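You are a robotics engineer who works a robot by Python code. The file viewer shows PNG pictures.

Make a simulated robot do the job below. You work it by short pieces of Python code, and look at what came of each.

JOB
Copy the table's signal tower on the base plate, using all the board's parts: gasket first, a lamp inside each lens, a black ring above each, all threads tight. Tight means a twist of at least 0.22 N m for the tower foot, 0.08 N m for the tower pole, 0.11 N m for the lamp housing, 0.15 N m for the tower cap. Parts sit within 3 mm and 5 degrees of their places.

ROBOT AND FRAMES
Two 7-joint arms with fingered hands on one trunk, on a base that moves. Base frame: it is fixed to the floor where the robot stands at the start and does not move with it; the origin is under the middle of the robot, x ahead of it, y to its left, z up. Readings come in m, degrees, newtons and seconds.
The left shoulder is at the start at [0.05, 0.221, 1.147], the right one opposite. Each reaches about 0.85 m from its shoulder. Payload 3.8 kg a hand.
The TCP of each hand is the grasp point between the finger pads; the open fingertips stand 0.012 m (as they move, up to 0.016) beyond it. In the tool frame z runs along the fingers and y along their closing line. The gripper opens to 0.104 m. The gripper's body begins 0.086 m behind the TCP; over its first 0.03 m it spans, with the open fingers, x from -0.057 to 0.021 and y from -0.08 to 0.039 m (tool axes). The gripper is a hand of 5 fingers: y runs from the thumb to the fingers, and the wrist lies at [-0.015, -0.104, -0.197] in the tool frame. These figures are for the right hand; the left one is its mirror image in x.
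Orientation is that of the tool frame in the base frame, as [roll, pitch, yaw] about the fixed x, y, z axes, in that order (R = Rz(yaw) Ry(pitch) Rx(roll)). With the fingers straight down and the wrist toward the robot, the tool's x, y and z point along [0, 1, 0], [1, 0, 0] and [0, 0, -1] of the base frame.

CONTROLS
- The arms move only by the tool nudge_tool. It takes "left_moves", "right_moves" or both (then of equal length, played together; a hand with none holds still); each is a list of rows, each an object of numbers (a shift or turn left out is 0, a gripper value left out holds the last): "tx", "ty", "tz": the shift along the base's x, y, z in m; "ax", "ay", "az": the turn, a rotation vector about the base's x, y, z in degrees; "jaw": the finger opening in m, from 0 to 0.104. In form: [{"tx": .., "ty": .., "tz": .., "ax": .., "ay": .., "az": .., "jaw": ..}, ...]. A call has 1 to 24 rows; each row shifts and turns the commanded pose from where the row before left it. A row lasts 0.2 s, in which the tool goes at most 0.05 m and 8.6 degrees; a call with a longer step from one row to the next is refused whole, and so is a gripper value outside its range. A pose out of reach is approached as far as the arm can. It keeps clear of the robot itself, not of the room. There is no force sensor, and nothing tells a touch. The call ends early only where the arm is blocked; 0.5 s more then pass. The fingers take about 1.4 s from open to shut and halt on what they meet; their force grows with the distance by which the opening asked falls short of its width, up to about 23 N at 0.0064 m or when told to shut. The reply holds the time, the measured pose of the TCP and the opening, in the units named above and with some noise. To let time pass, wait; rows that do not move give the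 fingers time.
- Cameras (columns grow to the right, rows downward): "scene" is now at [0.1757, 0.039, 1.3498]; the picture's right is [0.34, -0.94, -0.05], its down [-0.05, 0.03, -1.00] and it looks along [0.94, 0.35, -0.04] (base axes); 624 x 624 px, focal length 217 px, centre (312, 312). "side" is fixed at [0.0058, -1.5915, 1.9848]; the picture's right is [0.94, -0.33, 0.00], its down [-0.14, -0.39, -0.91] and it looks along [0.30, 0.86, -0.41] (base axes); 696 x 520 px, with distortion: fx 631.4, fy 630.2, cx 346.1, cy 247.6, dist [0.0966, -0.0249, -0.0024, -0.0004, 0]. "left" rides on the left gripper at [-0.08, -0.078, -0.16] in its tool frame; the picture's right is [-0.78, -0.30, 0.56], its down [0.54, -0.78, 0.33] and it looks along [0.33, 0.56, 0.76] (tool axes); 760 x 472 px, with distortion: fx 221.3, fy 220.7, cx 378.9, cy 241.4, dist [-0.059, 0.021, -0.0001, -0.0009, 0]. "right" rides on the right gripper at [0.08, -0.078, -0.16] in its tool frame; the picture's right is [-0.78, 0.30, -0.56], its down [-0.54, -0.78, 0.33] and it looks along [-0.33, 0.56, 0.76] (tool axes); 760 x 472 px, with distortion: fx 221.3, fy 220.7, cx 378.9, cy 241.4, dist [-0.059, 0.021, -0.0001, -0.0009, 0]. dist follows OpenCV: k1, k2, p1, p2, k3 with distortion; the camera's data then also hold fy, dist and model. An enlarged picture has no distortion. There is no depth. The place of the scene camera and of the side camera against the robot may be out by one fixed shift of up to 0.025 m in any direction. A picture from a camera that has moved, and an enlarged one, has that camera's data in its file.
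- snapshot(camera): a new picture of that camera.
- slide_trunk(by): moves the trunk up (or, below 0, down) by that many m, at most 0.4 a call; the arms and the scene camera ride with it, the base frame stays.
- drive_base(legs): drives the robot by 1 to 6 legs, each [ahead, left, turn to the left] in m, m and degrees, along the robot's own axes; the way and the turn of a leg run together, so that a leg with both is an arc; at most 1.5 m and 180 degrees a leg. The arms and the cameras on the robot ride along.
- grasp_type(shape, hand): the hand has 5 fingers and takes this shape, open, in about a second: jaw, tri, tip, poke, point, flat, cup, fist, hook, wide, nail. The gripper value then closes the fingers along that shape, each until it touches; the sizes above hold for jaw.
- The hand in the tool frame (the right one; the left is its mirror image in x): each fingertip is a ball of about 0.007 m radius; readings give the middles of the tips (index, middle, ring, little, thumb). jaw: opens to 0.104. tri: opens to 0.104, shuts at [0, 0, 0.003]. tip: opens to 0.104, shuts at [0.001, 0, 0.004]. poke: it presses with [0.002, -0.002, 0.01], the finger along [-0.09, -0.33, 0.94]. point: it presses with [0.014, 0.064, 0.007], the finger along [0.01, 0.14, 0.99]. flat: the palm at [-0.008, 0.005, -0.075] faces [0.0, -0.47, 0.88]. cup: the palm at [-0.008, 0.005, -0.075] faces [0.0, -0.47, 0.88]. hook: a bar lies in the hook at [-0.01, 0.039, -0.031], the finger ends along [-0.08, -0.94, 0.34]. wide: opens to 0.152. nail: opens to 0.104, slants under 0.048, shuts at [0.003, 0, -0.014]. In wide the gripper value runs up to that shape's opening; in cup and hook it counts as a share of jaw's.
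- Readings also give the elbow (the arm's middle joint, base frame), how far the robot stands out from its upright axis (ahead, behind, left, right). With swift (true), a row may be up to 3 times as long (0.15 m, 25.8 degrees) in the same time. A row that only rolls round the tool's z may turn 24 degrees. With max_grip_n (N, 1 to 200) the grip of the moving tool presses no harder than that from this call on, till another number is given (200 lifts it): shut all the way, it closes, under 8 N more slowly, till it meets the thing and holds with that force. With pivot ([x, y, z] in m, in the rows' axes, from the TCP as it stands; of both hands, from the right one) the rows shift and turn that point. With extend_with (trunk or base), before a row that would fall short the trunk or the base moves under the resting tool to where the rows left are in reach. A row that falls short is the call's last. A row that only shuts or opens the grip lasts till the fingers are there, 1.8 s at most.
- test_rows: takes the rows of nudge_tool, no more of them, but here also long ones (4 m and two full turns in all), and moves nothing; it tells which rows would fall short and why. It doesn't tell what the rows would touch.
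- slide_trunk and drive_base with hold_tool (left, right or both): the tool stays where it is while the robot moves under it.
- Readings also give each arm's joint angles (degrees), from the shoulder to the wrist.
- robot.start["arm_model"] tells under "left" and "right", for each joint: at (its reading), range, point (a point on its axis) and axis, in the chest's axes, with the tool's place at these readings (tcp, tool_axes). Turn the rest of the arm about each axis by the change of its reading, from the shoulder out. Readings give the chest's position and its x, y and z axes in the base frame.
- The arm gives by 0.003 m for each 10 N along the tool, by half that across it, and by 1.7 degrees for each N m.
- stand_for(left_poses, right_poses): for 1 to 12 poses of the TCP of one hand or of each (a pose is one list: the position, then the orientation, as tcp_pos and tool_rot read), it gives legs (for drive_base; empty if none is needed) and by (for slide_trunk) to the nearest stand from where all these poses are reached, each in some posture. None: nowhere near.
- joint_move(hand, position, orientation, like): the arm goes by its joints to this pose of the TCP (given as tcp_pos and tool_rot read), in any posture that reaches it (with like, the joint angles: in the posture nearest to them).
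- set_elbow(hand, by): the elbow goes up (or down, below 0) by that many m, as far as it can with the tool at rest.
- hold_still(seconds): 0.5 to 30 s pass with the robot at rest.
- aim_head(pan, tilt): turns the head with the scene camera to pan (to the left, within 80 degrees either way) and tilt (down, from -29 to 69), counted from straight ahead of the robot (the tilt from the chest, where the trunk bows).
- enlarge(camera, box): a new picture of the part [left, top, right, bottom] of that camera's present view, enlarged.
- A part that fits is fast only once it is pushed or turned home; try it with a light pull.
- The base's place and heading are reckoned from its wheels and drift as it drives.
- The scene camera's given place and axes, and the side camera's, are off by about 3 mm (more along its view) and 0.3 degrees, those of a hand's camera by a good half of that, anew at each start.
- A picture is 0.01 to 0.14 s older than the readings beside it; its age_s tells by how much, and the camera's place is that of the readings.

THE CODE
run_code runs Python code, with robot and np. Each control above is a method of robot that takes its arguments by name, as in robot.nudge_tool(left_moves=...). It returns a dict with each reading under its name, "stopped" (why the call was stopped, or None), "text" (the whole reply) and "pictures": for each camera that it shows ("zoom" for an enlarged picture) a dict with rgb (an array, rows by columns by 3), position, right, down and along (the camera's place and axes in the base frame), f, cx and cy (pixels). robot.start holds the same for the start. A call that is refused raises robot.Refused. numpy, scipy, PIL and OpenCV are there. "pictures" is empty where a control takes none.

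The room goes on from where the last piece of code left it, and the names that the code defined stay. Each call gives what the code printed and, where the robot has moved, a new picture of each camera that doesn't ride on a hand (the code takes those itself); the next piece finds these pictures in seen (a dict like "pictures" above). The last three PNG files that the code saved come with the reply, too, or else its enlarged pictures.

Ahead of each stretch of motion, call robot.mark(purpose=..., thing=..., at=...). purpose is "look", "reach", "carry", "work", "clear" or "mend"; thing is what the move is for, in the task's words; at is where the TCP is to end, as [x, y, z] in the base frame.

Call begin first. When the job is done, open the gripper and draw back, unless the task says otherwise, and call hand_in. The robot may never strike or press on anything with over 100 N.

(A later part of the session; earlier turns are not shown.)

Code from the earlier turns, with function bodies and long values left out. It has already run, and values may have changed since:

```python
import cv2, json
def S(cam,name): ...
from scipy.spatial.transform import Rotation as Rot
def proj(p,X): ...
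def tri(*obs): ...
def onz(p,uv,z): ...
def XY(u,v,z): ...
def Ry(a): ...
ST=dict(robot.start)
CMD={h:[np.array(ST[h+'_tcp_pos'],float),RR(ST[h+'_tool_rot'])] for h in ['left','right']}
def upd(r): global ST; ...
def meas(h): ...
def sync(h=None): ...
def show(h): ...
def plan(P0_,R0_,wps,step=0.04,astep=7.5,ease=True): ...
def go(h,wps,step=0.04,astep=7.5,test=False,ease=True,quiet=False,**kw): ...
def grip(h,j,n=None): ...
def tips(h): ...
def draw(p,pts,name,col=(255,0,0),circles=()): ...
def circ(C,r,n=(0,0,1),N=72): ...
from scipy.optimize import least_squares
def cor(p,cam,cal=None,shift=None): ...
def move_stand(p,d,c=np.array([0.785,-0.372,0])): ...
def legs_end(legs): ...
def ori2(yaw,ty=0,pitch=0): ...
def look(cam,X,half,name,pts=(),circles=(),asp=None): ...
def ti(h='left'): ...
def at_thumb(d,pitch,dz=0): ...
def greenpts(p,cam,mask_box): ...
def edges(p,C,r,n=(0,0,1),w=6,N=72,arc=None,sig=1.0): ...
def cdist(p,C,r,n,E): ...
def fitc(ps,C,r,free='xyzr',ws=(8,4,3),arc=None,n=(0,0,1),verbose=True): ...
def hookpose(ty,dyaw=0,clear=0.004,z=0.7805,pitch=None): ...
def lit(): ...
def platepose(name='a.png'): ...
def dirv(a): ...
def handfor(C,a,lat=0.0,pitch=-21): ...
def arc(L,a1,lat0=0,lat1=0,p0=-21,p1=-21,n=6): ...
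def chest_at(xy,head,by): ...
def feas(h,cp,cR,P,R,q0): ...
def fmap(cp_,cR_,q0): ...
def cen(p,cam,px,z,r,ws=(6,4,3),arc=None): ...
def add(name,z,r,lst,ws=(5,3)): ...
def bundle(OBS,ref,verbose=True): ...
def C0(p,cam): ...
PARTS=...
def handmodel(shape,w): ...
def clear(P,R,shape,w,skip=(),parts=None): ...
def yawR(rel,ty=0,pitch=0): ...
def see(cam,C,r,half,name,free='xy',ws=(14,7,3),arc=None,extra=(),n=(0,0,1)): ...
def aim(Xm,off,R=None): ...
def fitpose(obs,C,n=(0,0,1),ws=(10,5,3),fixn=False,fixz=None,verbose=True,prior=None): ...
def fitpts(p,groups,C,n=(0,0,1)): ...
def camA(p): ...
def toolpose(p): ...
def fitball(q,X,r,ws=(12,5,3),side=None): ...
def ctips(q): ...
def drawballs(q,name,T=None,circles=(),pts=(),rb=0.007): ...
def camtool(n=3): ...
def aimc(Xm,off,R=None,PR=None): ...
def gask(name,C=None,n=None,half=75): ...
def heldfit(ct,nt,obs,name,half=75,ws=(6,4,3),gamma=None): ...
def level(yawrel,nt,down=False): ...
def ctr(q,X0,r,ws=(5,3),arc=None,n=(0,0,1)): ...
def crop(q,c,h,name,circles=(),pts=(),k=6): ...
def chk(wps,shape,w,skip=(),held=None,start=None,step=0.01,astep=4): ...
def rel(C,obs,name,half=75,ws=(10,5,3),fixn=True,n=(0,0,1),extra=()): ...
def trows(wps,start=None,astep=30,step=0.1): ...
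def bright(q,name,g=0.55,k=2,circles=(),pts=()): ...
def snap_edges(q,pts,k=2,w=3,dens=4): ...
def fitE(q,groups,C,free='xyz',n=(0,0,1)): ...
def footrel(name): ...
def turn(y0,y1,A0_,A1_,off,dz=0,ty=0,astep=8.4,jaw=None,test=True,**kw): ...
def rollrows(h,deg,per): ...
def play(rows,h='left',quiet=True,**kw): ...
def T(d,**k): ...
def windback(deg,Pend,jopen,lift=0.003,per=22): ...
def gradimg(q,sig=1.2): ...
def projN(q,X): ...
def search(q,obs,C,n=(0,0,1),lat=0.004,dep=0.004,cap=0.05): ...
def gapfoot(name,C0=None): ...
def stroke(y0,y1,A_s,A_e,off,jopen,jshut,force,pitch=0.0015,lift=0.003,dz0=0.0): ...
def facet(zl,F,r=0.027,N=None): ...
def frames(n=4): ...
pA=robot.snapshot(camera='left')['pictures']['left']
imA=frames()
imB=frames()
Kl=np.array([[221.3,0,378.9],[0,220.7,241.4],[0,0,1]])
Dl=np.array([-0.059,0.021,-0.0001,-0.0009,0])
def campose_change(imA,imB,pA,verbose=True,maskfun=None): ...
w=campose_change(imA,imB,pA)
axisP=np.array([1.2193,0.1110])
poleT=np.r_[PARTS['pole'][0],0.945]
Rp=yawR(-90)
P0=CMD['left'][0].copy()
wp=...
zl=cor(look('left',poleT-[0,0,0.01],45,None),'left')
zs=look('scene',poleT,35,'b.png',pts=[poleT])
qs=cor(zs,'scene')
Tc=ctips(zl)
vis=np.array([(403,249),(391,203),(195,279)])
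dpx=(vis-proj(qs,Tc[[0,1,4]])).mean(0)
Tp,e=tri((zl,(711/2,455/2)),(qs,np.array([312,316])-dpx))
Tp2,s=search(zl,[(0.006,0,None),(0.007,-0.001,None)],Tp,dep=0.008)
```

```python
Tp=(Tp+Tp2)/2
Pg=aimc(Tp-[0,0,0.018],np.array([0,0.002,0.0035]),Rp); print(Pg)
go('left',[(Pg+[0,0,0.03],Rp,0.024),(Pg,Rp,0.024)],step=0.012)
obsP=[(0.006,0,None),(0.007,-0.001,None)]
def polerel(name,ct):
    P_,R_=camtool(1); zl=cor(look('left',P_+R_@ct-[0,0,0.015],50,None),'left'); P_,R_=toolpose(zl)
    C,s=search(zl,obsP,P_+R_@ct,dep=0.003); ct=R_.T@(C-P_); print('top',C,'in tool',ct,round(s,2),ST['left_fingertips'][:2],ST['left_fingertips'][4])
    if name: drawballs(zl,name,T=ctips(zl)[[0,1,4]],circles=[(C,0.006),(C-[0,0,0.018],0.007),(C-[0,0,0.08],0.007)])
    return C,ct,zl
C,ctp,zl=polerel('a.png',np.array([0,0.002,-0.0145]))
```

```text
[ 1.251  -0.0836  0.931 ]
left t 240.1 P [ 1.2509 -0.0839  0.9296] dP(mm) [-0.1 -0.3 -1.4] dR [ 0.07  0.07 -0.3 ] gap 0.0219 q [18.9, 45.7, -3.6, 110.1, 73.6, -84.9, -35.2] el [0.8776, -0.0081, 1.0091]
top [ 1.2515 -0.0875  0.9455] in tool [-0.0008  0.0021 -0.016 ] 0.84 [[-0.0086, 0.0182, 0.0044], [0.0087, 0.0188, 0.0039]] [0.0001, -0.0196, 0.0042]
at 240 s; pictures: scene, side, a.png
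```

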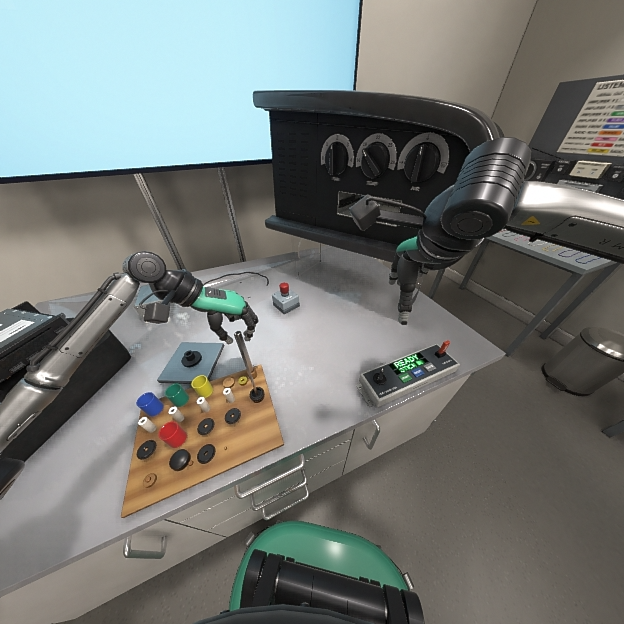

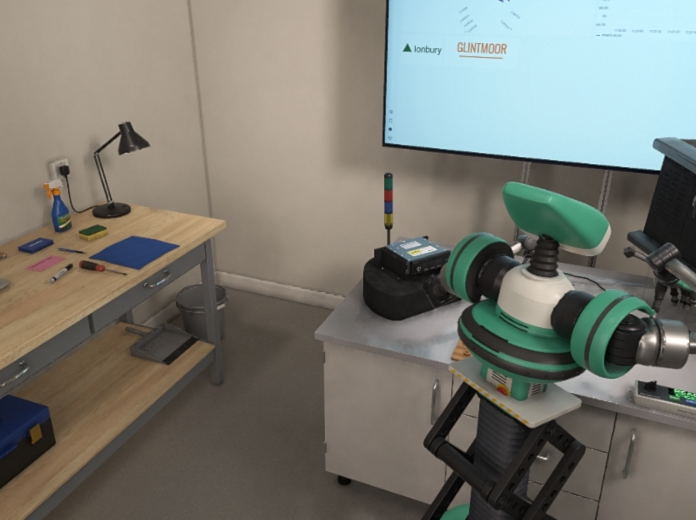

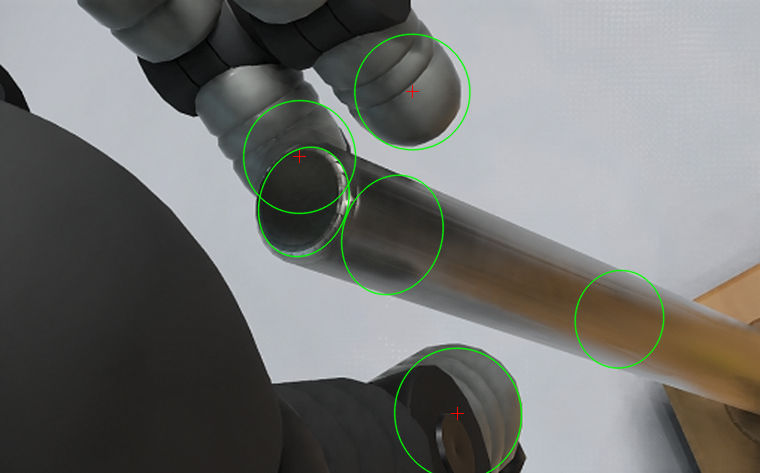

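```python
grip('left',0.0,12)
C,ctp,zl=polerel('a.png',ctp); zs=look('scene',poleT-[0,0,0.05],55,'b.png')
```

```text
left t 241.3 P [ 1.251  -0.0837  0.9295] dP(mm) [ 0.  -0.1 -1.5] dR [ 0.07  0.07 -0.3 ] gap 0.0053 q [18.9, 45.7, -3.6, 110.2, 73.6, -84.9, -35.2] el [0.8776, -0.0081, 1.0091]
tips [[-0.0086, 0.0069, 0.0037], [0.0089, 0.0109, 0.004], [0.0251, -0.0065, -0.0583], [0.0362, -0.0081, -0.0641], [0.0004, -0.01, 0.0037]]
top [ 1.2543 -0.0851  0.9431] in tool [ 0.0028  0.0026 -0.0137] 0.89 [[-0.0086, 0.0069, 0.0037], [0.0089, 0.0109, 0.004]] [0.0004, -0.01, 0.0037]
at 241 s; pictures: scene, side, a.png, b.png
```

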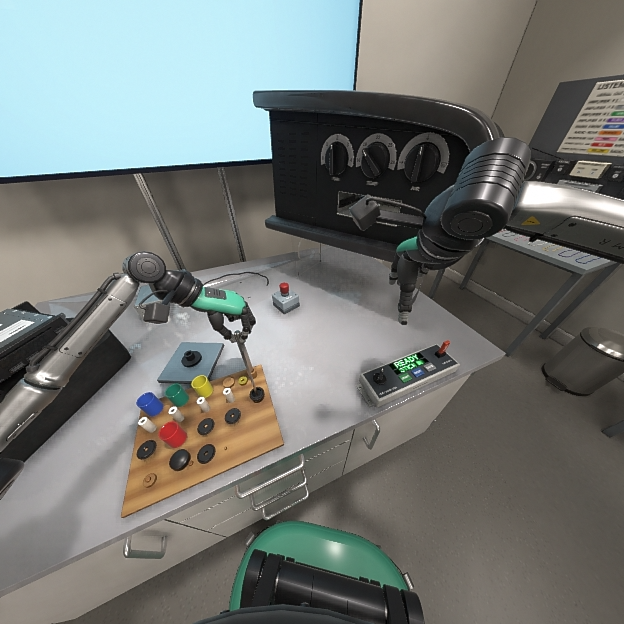

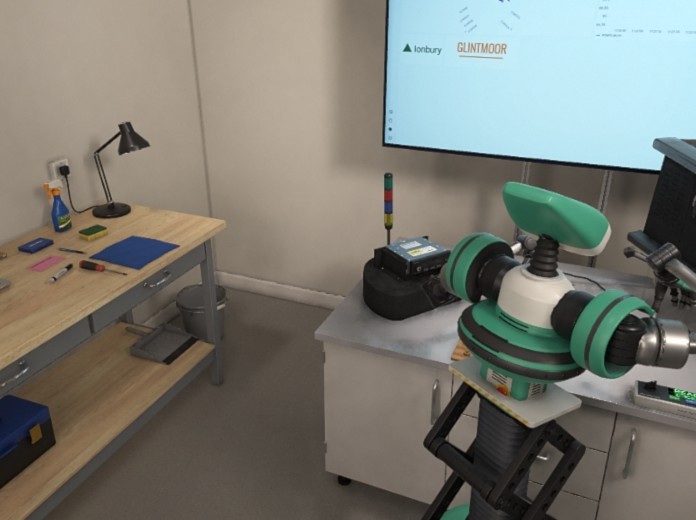

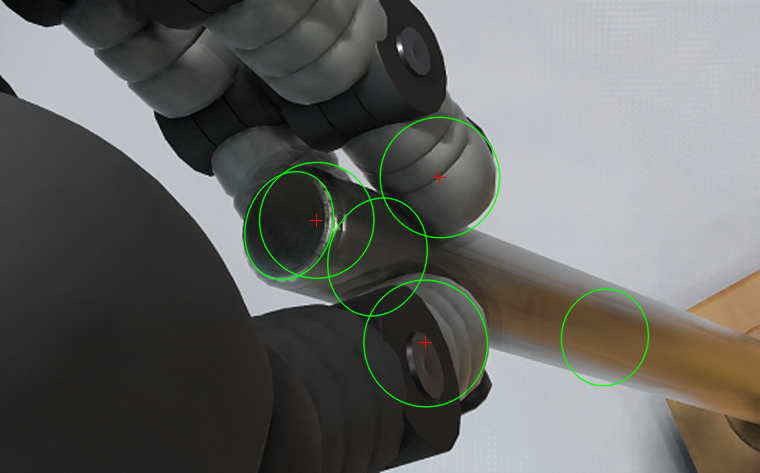

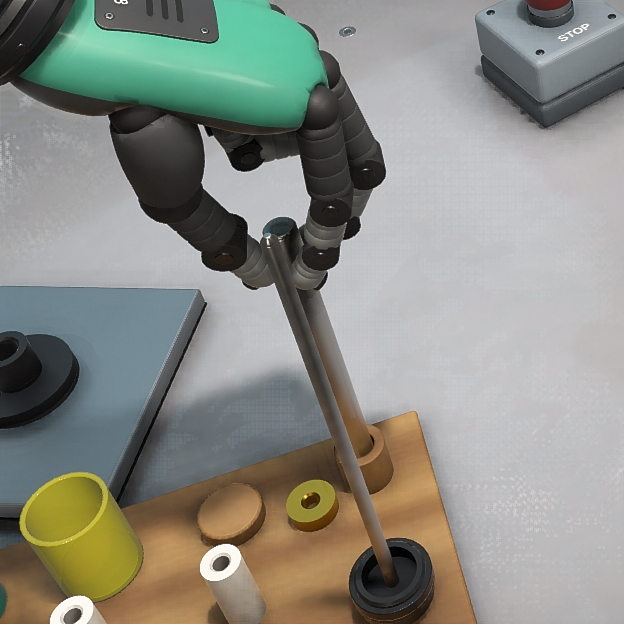

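```python
PARTS.pop('pole')
robot.mark(purpose='carry',thing='tower pole',at=[1.2193,0.111,0.95])
P0=CMD['left'][0].copy()
go('left',[(P0+[0,0,0.025],Rp),(P0+[0,0,0.052],Rp)],step=0.012)
C,ctp,zl=polerel('a.png',ctp); zs=look('scene',poleT-[0,0,0.04],55,'b.png'); zb=look('left',poleT-[0,0,0.125],30,'c.png')
```

```text
left t 242.9 P [ 1.2509 -0.0833  0.9833] dP(mm) [-0.1  0.3  0.3] dR [ 0.07  0.07 -0.3 ] gap 0.0045 q [25.3, 47.2, -3.2, 111.8, 76.9, -90.4, -30.5] el [0.8967, 0.0022, 1.0227]
top [ 1.2545 -0.0864  0.9953] in tool [ 0.0036  0.0053 -0.0127] 0.82 [[-0.0086, 0.0069, 0.0037], [0.0107, 0.011, 0.0043]] [-0.0005, -0.0089, 0.0029]
at 243 s; pictures: scene, side, a.png, b.png, c.png
```

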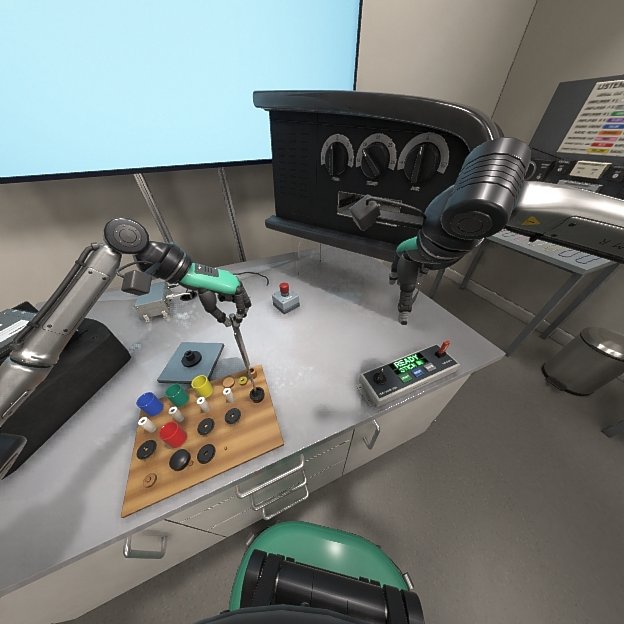

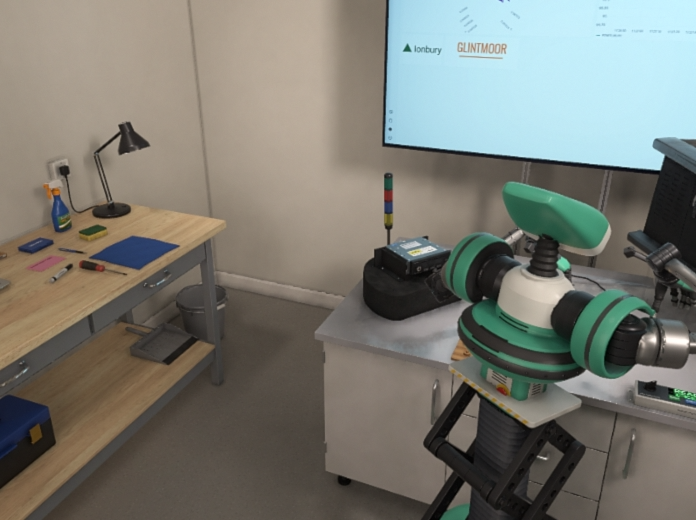

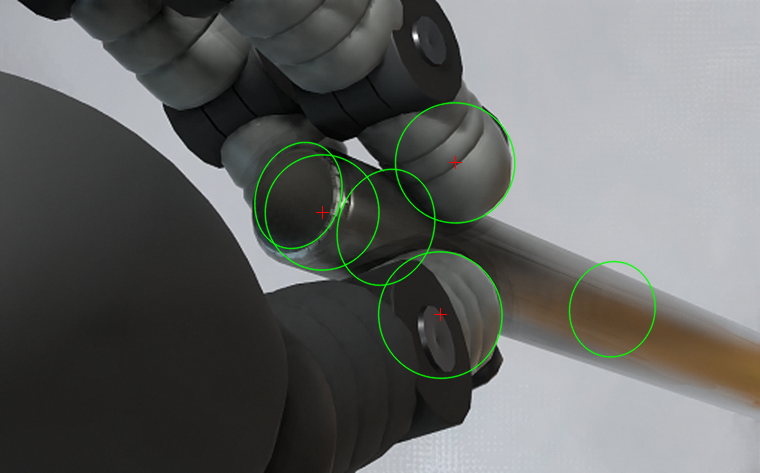

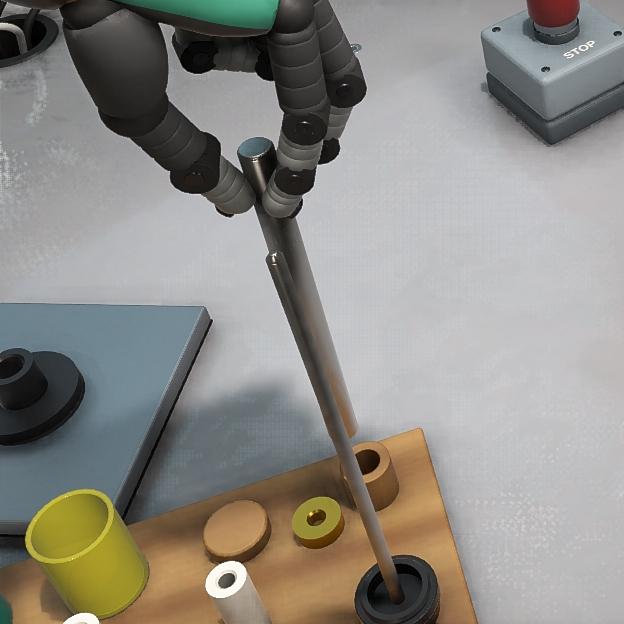

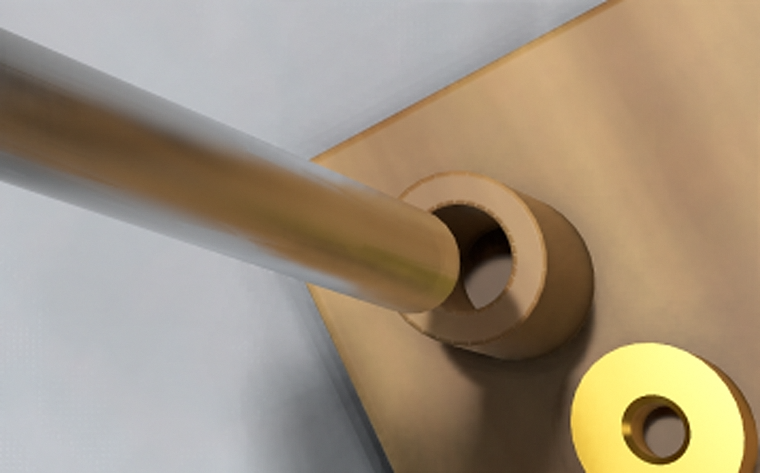

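```python
z0=CMD['left'][0][2]
R45=yawR(45); offp=np.array([0.002,0.002,0])
wp=[(XY(0.85,-0.92,z0+0.004),yawR(-60)),(np.r_[axisP,z0+0.004]-yawR(-15)@offp,yawR(-15)),(np.r_[axisP,z0]-R45@offp,R45)]
print(chk(wp,'tri',0.005,held=[((0,0,0.16),0.007)]))
print(trows(wp+[(np.r_[axisP,0.95],yawR(y)) for y in (45,0,-60,-120,-165,-120,-60,0,60,105)])[:300])
go('left',wp,step=0.025,astep=8)
C,ctp,zl=polerel('a.png',ctp); Bt=np.r_[axisP,0.8065]
zs=look('scene',Bt+[0,0,0.01],22,'b.png'); zb=look('left',Bt+[0,0,0.01],30,'c.png')
```

```text
[(16.5, 'held-boss', -1, 0.97), (26.4, 'held-holder', -1, 0.0), (37.5, 'held-foot', -1, 0.97), (43.9, 'held-brass', -1, 0.0), (52.6, 'held-disc', -1, 0.08)]
every row is in reach
left fingertips at the last pose, as now bent (base frame): [[1.217, 0.122, 0.945], [1.205, 0.107, 0.945], [1.211, 0.087, 1.015], [1.206, 0.076, 1.02], [1.227, 0.106, 0.946]]
left t 247.0 P [1.2211 0.1086 0.9822] dP(mm) [-0.3 -0.5 -0.8] dR [ 0.3   0.11 -0.3 ] gap 0.0041 q [35.0, 55.4, -17.6, 105.7, 23.4, -115.2, 85.1] el [0.9039, 0.0297, 1.0636]
top [1.219  0.1141 0.9953] in tool [ 0.0031  0.0036 -0.014 ] 0.88 [[-0.0088, 0.006, 0.0035], [0.0097, 0.0109, 0.0028]] [-0.0005, -0.0089, 0.0029]
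at 247 s; pictures: scene, side, a.png, b.png, c.png
```

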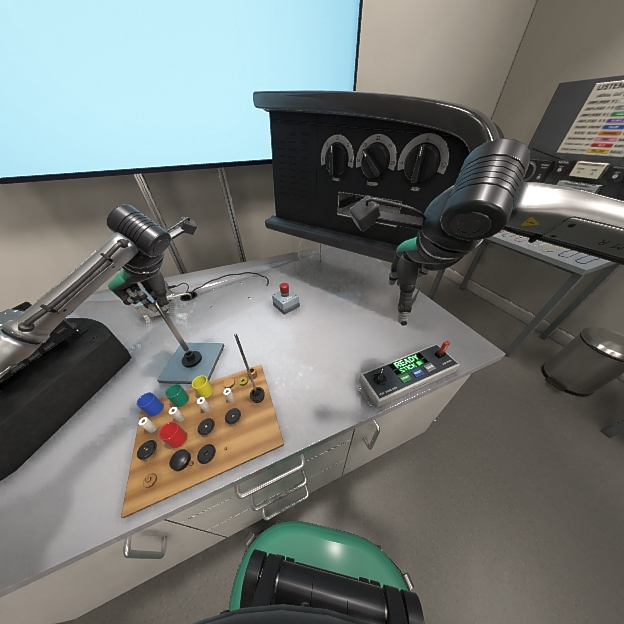

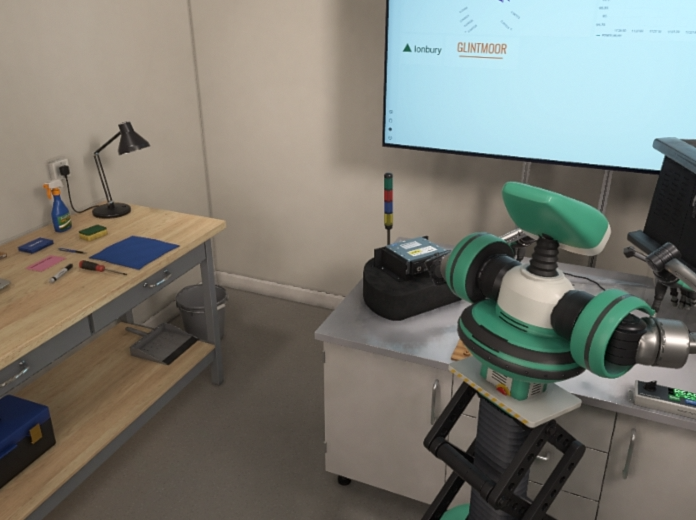

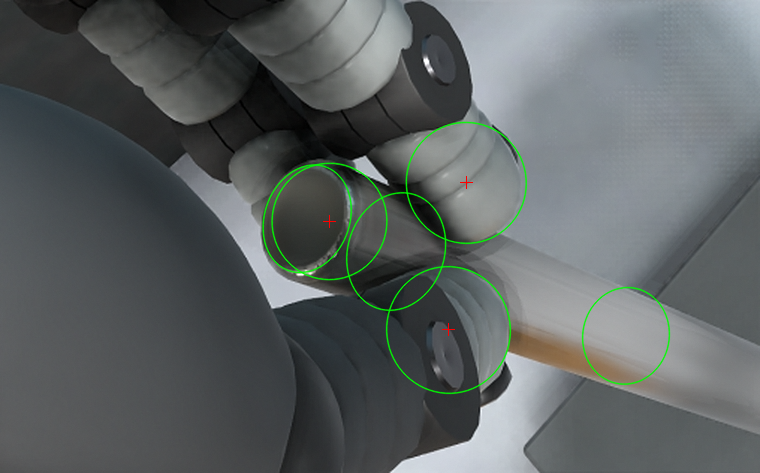

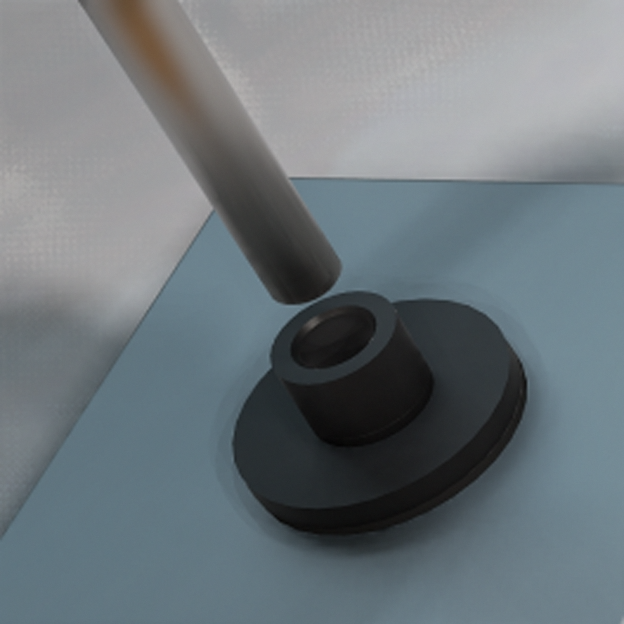

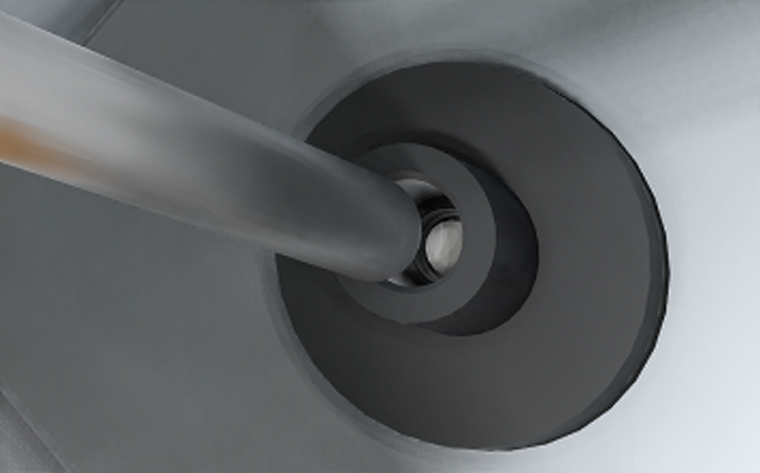

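```python
qs=cor(zs,'scene'); ql=cor(zb,'left')
obsB=[(0.012,0,None),(0.008,0,None),(0.027,-0.021,'near'),(0.012,-0.021,'near')]
Bl,s1=search(ql,obsB,Bt,lat=0.006,dep=0.0); Bs,s2=search(qs,obsB,Bt,lat=0.006,dep=0.0); print(Bl,Bs,s1,s2)
El=snap_edges(ql,[(385,177),(405,190),(419,215),(419,240),(408,265),(385,280),(365,281)],k=1,w=3)
Es=snap_edges(qs,[(274,298),(290,304),(310,301),(328,291),(340,277),(341,264)],k=1,w=3)
Pl=fitE(ql,[(0.007,0,El)],onz(ql,(370,228),0.821),free='xy'); Ps=fitE(qs,[(0.007,0,Es)],onz(qs,(305,278),0.821),free='xy')
def difftri(qa,qb,Aa_,Ab_,Ba_,Bb_):
    """place of A relative to B; each given as a point on its ray in the cameras qa and qb"""
    qb2=dict(qb); qb2['position']=np.array(qb['position'])+(Ba_-Bb_)
    X,e=tri((qa,proj(qa,Aa_)),(qb2,proj(qb,Ab_))); print('A-B (mm)',((X-Ba_)*1000).round(1),'miss',e); return X-Ba_
d=difftri(ql,qs,Pl,Ps,Bl,Bs)
draw(ql,[],'a.png',circles=[(Bl,0.012),(Bl,0.008),(Bl+d,0.007),(Bl+d+[0,0,0.06],0.007)]); draw(qs,[],'b.png',circles=[(Bs,0.012),(Bs,0.008),(Bs+d,0.007),(Bs+d+[0,0,0.06],0.007)])
print('top rel',C-Bl)
```

```text
[1.2207 0.1125 0.8065] [1.22   0.1107 0.8065] 0.7107496564810032 0.9720433004515069
fitE [1.22   0.1114 0.821 ] rms 0.64 sd(mm) [0.03 0.04]
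fitE [1.2224 0.1137 0.821 ] rms 0.6 sd(mm) [0.07 0.06]
A-B (mm) [ 0.5 -2.1 19.3] miss [0.0001, 0.0001]
top rel [-0.0017  0.0016  0.1888]
at 247 s; pictures: a.png, b.png
```

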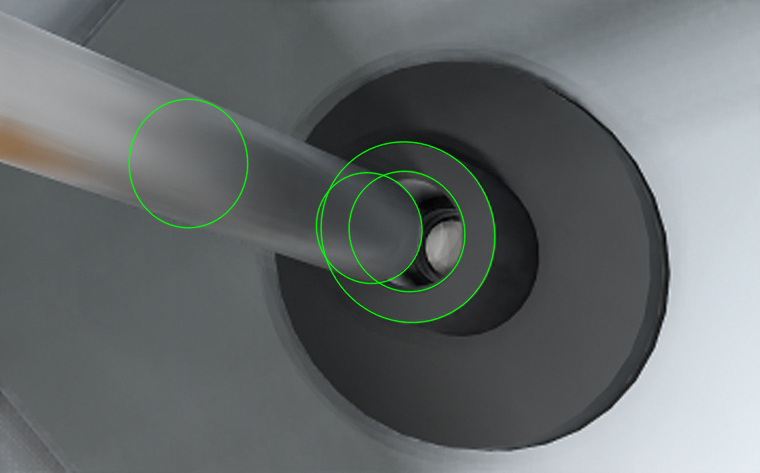

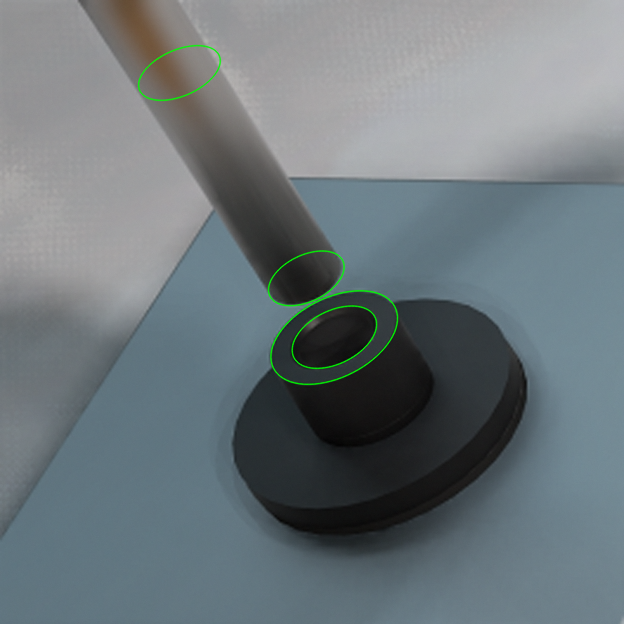

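```python
go('left',[(CMD['left'][0]+[-0.0005,0.0021,-0.017],R45)],step=0.008)
def polebot(d0,names=('a.png','b.png')):
    qs=cor(look('scene',Bt+[0,0,0.01],22,None),'scene'); ql=cor(look('left',Bt+[0,0,0.01],30,None),'left')
    Bl,s1=search(ql,obsB,Bt,lat=0.006,dep=0.0); Bs,s2=search(qs,obsB,Bt,lat=0.006,dep=0.0)
    draw(ql,[],names[0],circles=[(Bl,0.012),(Bl+d0,0.007),(Bl+d0+[0,0,0.06],0.007)]); draw(qs,[],names[1],circles=[(Bs,0.012),(Bs+d0,0.007),(Bs+d0+[0,0,0.06],0.007)]); return ql,qs,Bl,Bs
ql,qs,Bl,Bs=polebot(np.array([0,0,0.0023]))
```

```text
left t 248.0 P [1.221 0.111 0.966] dP(mm) [ 0.1 -0.2 -0. ] dR [ 0.1  0.  -0.5] gap 0.0041 q [33.3, 56.3, -18.2, 105.3, 24.0, -112.7, 86.5] el [0.8966, 0.0292, 1.0645]
at 248 s; pictures: scene, side, a.png, b.png
```

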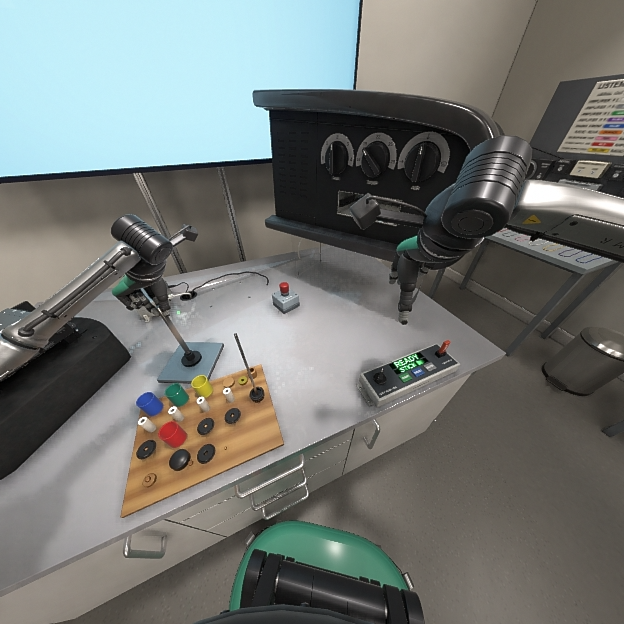

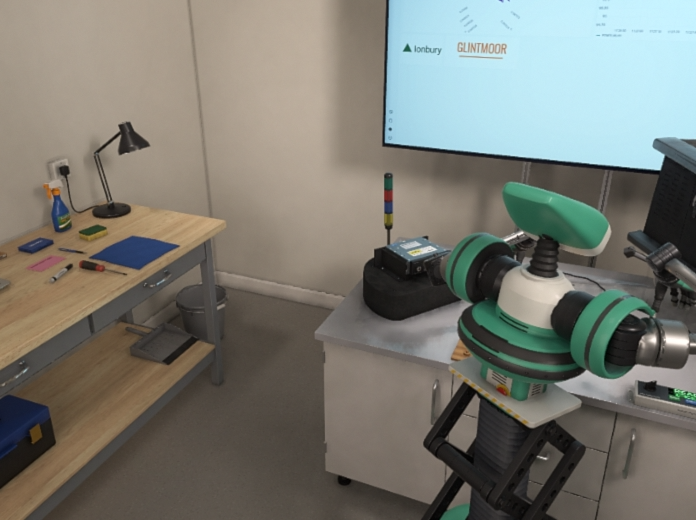

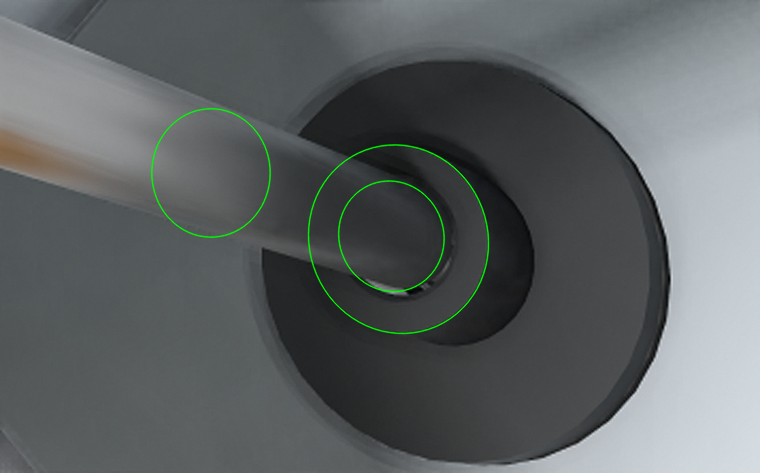

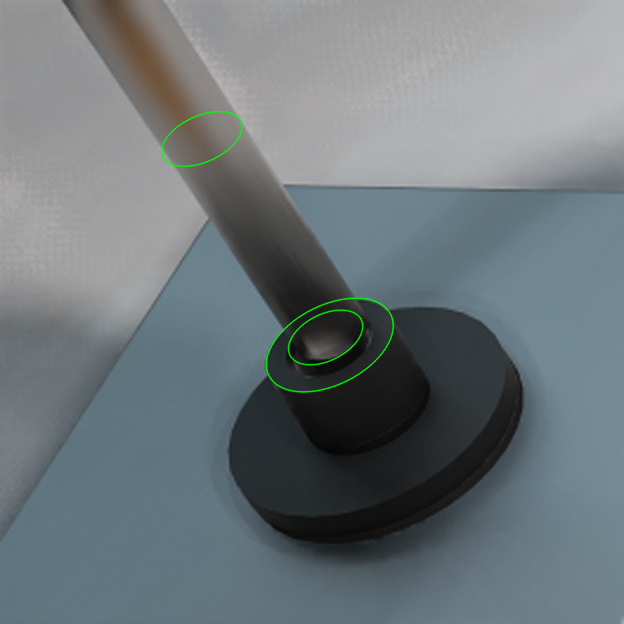

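```python
Pc=CMD['left'][0].copy()
go('left',[(Pc+[-0.0004,-0.0004,-0.002],R45),(Pc+[0,-0.0008,-0.007],R45),(Pc+[0.0015,-0.0028,-0.012],R45)],step=0.003,ease=False)
C,ctp,zl=polerel('c.png',ctp); ql,qs,Bl,Bs=polebot(np.array([0,0,0.0])); print('top rel',C-Bl)
```

```text
left t 249.3 P [1.2234 0.1068 0.9524] dP(mm) [ 1.  -1.6 -1.6] dR [ 0.2   0.11 -0.6 ] gap 0.0042 q [32.3, 55.6, -18.8, 105.1, 23.1, -111.8, 87.3] el [0.8942, 0.0282, 1.0572]
top [1.2173 0.1136 0.9655] in tool [ 0.0045  0.0039 -0.0116] 0.88 [[-0.009, 0.0058, 0.0038], [0.0081, 0.0113, 0.0042]] [0.0013, -0.0097, 0.0033]
top rel [-0.0019  0.0008  0.1585]
at 249 s; pictures: scene, side, c.png, a.png, b.png
```

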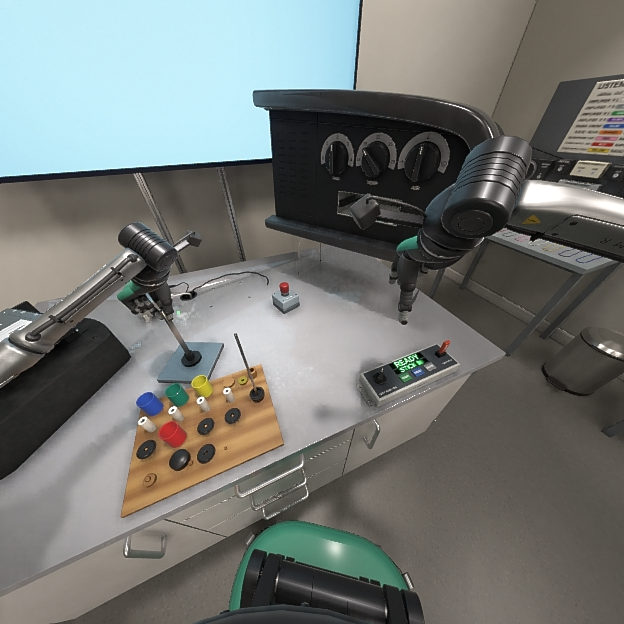

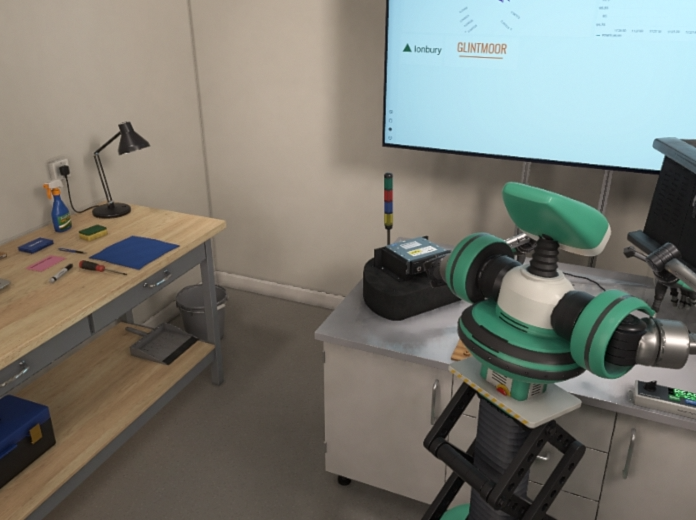

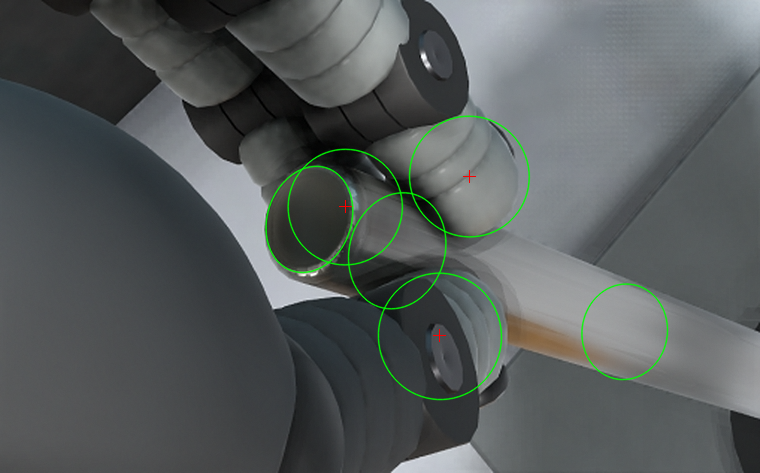

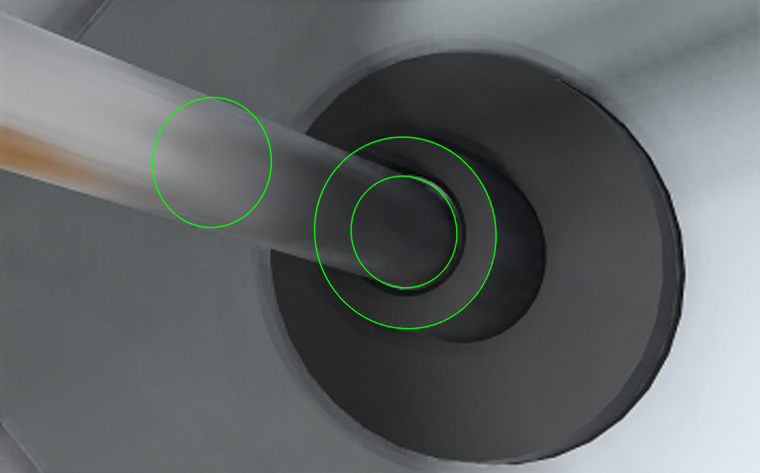

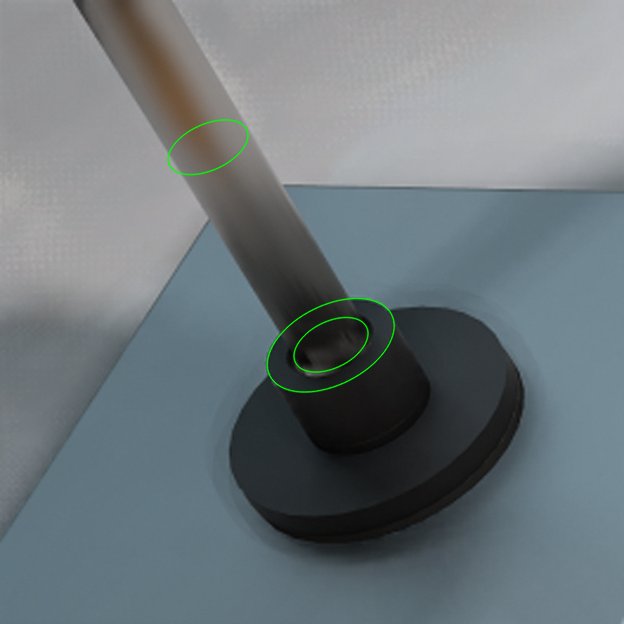

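```python
def toolray(zl,C,x=0.003):
    P_,R_=toolpose(zl); c=R_.T@(np.array(zl['position'])-P_); v=R_.T@(C-P_)-c; t=((x-c[0])*v[0]+(0.003-c[1])*v[1])/(v[0]**2+v[1]**2); return c+t*v
print(toolray(zl,C))
go('left',[(CMD['left'][0]+[0.0003,0,-0.006],R45)],step=0.002,ease=False)
C,ctp,zl=polerel('c.png',np.array([0.003,0.003,-0.014])); print(toolray(zl,C),camtool(1)[0])
```

```text
[ 0.0033  0.0027 -0.0137]
left t 250.4 P [1.2221 0.1088 0.9495] dP(mm) [-0.6  0.4  1.5] dR [ 0.3  -0.09 -0.5 ] gap 0.0048 q [31.8, 55.6, -18.8, 105.0, 22.8, -111.1, 87.5] el [0.8961, 0.0248, 1.0598]
top [1.2179 0.1153 0.9632] in tool [ 0.0045  0.0047 -0.0127] 0.89 [[-0.009, 0.0058, 0.0038], [0.0092, 0.0109, 0.003]] [-0.0002, -0.0089, 0.0028]
[ 0.0029  0.0031 -0.0155] [1.2225 0.1109 0.9505]
at 250 s; pictures: scene, side, c.png
```

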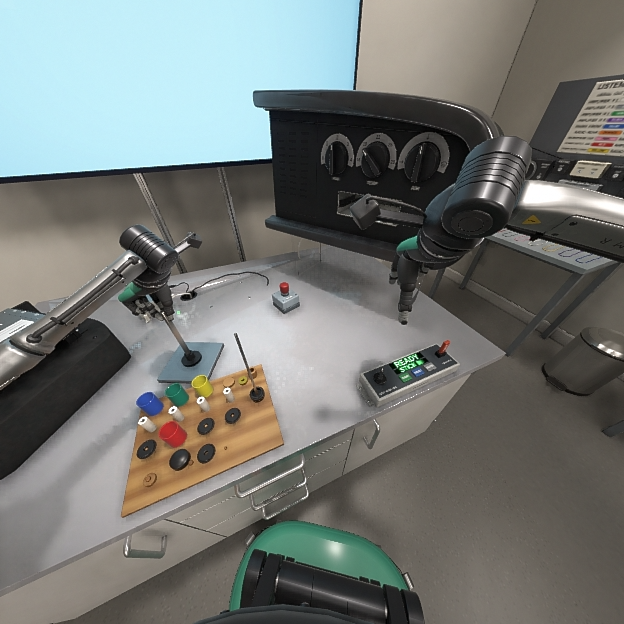

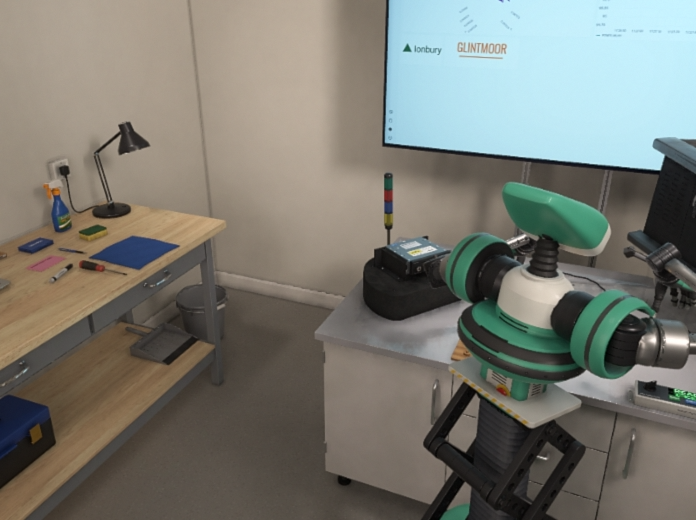

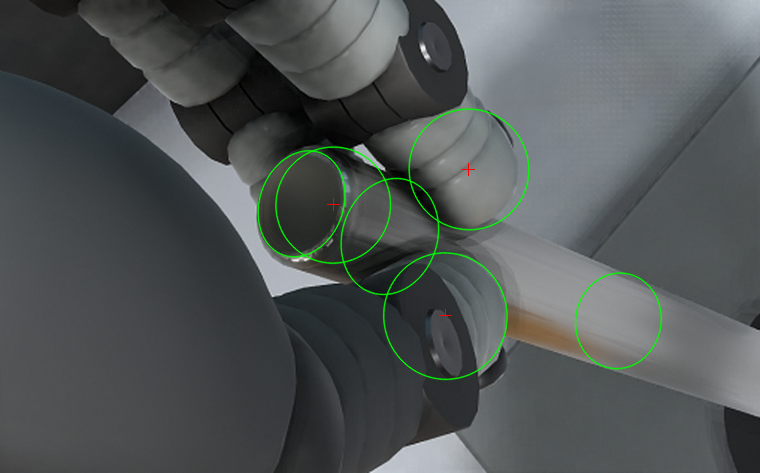

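```python
robot.mark(purpose='work',thing='tower pole',at=[1.2193,0.111,0.948])
offp=np.array([0.003,0.0028,0]); A45=CMD['left'][0]+R45@offp; print(A45)
Atop=np.r_[axisP,0.966]
def poleh(name=None):
    """height of the pole's top over the boss, from one scene picture"""
    q=cor(look('scene',np.r_[axisP,0.89],42,None),'scene')
    B,s1=search(q,obsB,Bt,lat=0.005,dep=0.0); T_,s2=search(q,obsP,Atop,lat=0.006,dep=0.0)
    c=np.array(q['position']); v=T_-c; t=((B[:2]-c[:2])@v[:2])/(v[:2]@v[:2]); X=c+t*v
    print('pole top over boss %.1f mm, side %.1f'%((X[2]-B[2])*1000,np.linalg.norm((X-B)[:2])*1000),'boss',B,round(s1,2),round(s2,2))
    if name: draw(q,[],name,circles=[(B,0.012),(T_,0.006)])
turn(45,-60,A45,np.r_[A45[:2]+[-0.0003,0.0003],A45[2]],offp,dz=0.0005)
C,ctp,zl=polerel('c.png',np.array([0.003,0.003,-0.014])); print(toolray(zl,C)); poleh('b.png')
```

```text
[1.2196 0.1111 0.948 ]
left t 253.6 P [1.2166 0.1102 0.9517] dP(mm) [0.7 1.2 3.2] dR [ 0.23 -0.36 -0.4 ] gap 0.0049 q [-2.4, 74.1, 11.7, 96.6, 91.1, -61.7, -28.0] el [0.8026, 0.0523, 1.1229]
top [1.2193 0.1097 0.9659] in tool [ 0.0029  0.0027 -0.0155] 0.9 [[-0.0088, 0.0061, 0.0027], [0.0092, 0.0109, 0.003]] [-0.0002, -0.0089, 0.0028]
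[ 0.0031  0.0029 -0.0151]
pole top over boss 160.4 mm, side 0.4 boss [1.2199 0.1107 0.8064] 0.9 0.94
at 254 s; pictures: scene, side, c.png, b.png
```

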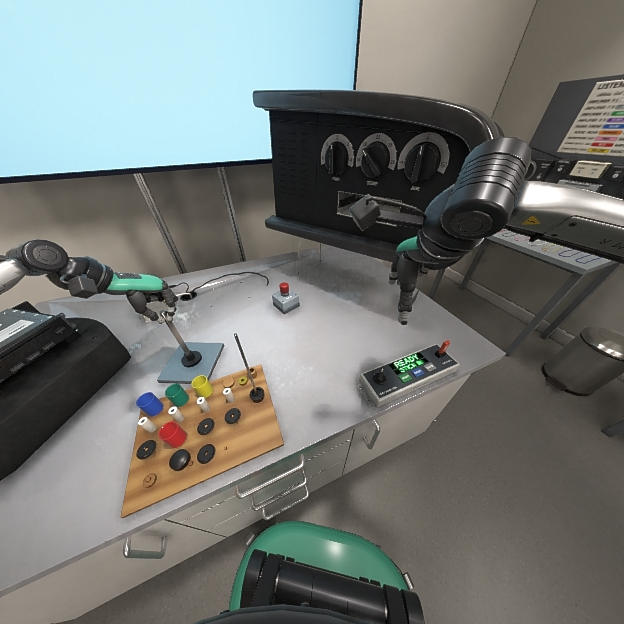

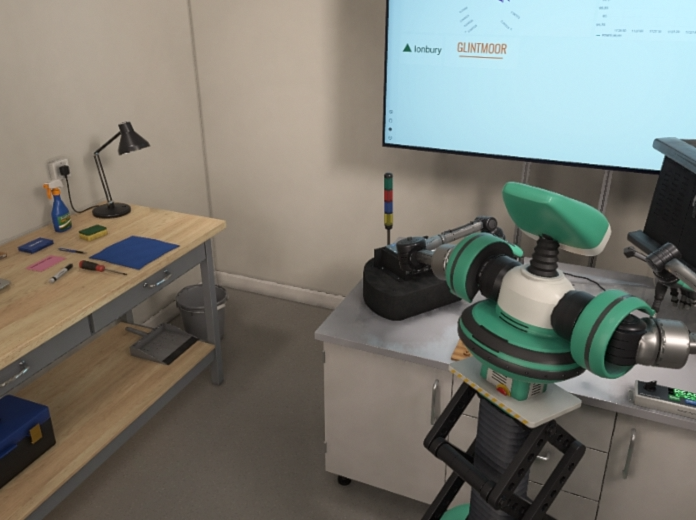

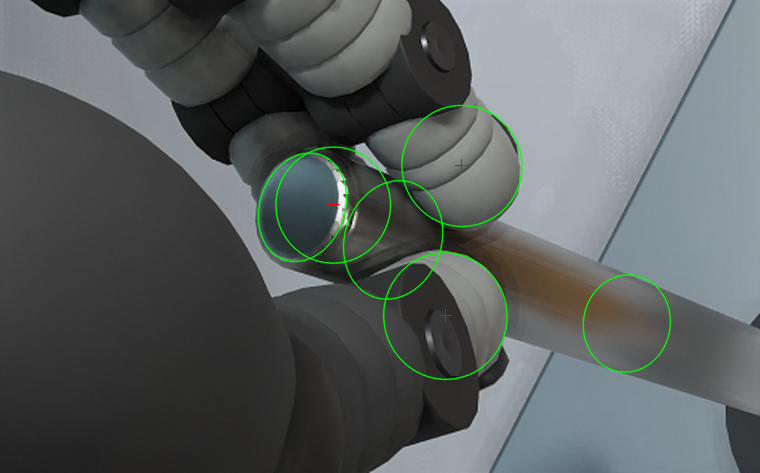

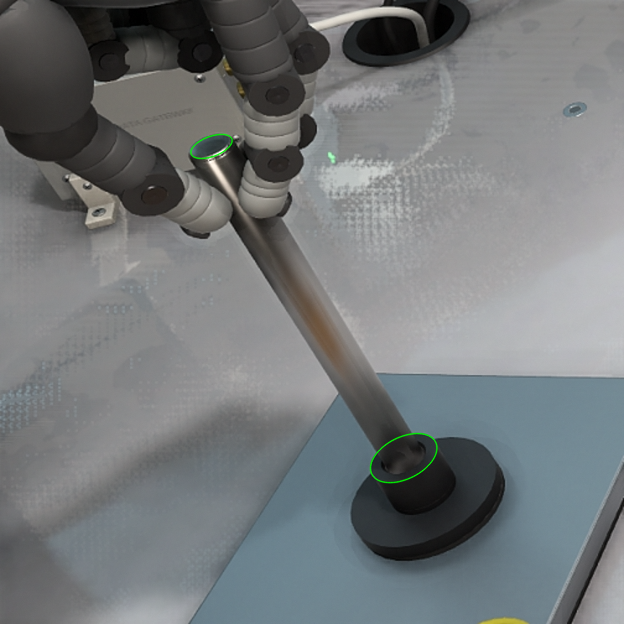

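```python
A0_=CMD['left'][0]+CMD['left'][1]@offp
turn(-60,-150,A0_,A0_,offp,dz=-0.0003)
C,ctp,zl=polerel('c.png',np.array([0.003,0.003,-0.014])); print(toolray(zl,C)); poleh('b.png')
```

```text
left t 256.4 P [1.2175 0.1138 0.9501] dP(mm) [ 0.6 -0.9  1.9] dR [-0.16 -0.27 -0.4 ] gap 0.0052 q [72.1, 53.6, -53.7, 45.2, 98.8, -115.3, -123.2] el [0.9782, 0.0322, 1.1435]
top [1.2191 0.1072 0.9594] in tool [ 0.0063  0.0047 -0.011 ] 0.86 [[-0.0075, 0.0048, 0.003], [0.0084, 0.0111, 0.0027]] [0.0011, -0.0096, 0.0025]
[ 0.0037  0.0023 -0.0154]
pole top over boss 153.6 mm, side 3.5 boss [1.2199 0.1107 0.8064] 0.91 0.85
at 256 s; pictures: scene, side, c.png, b.png
```

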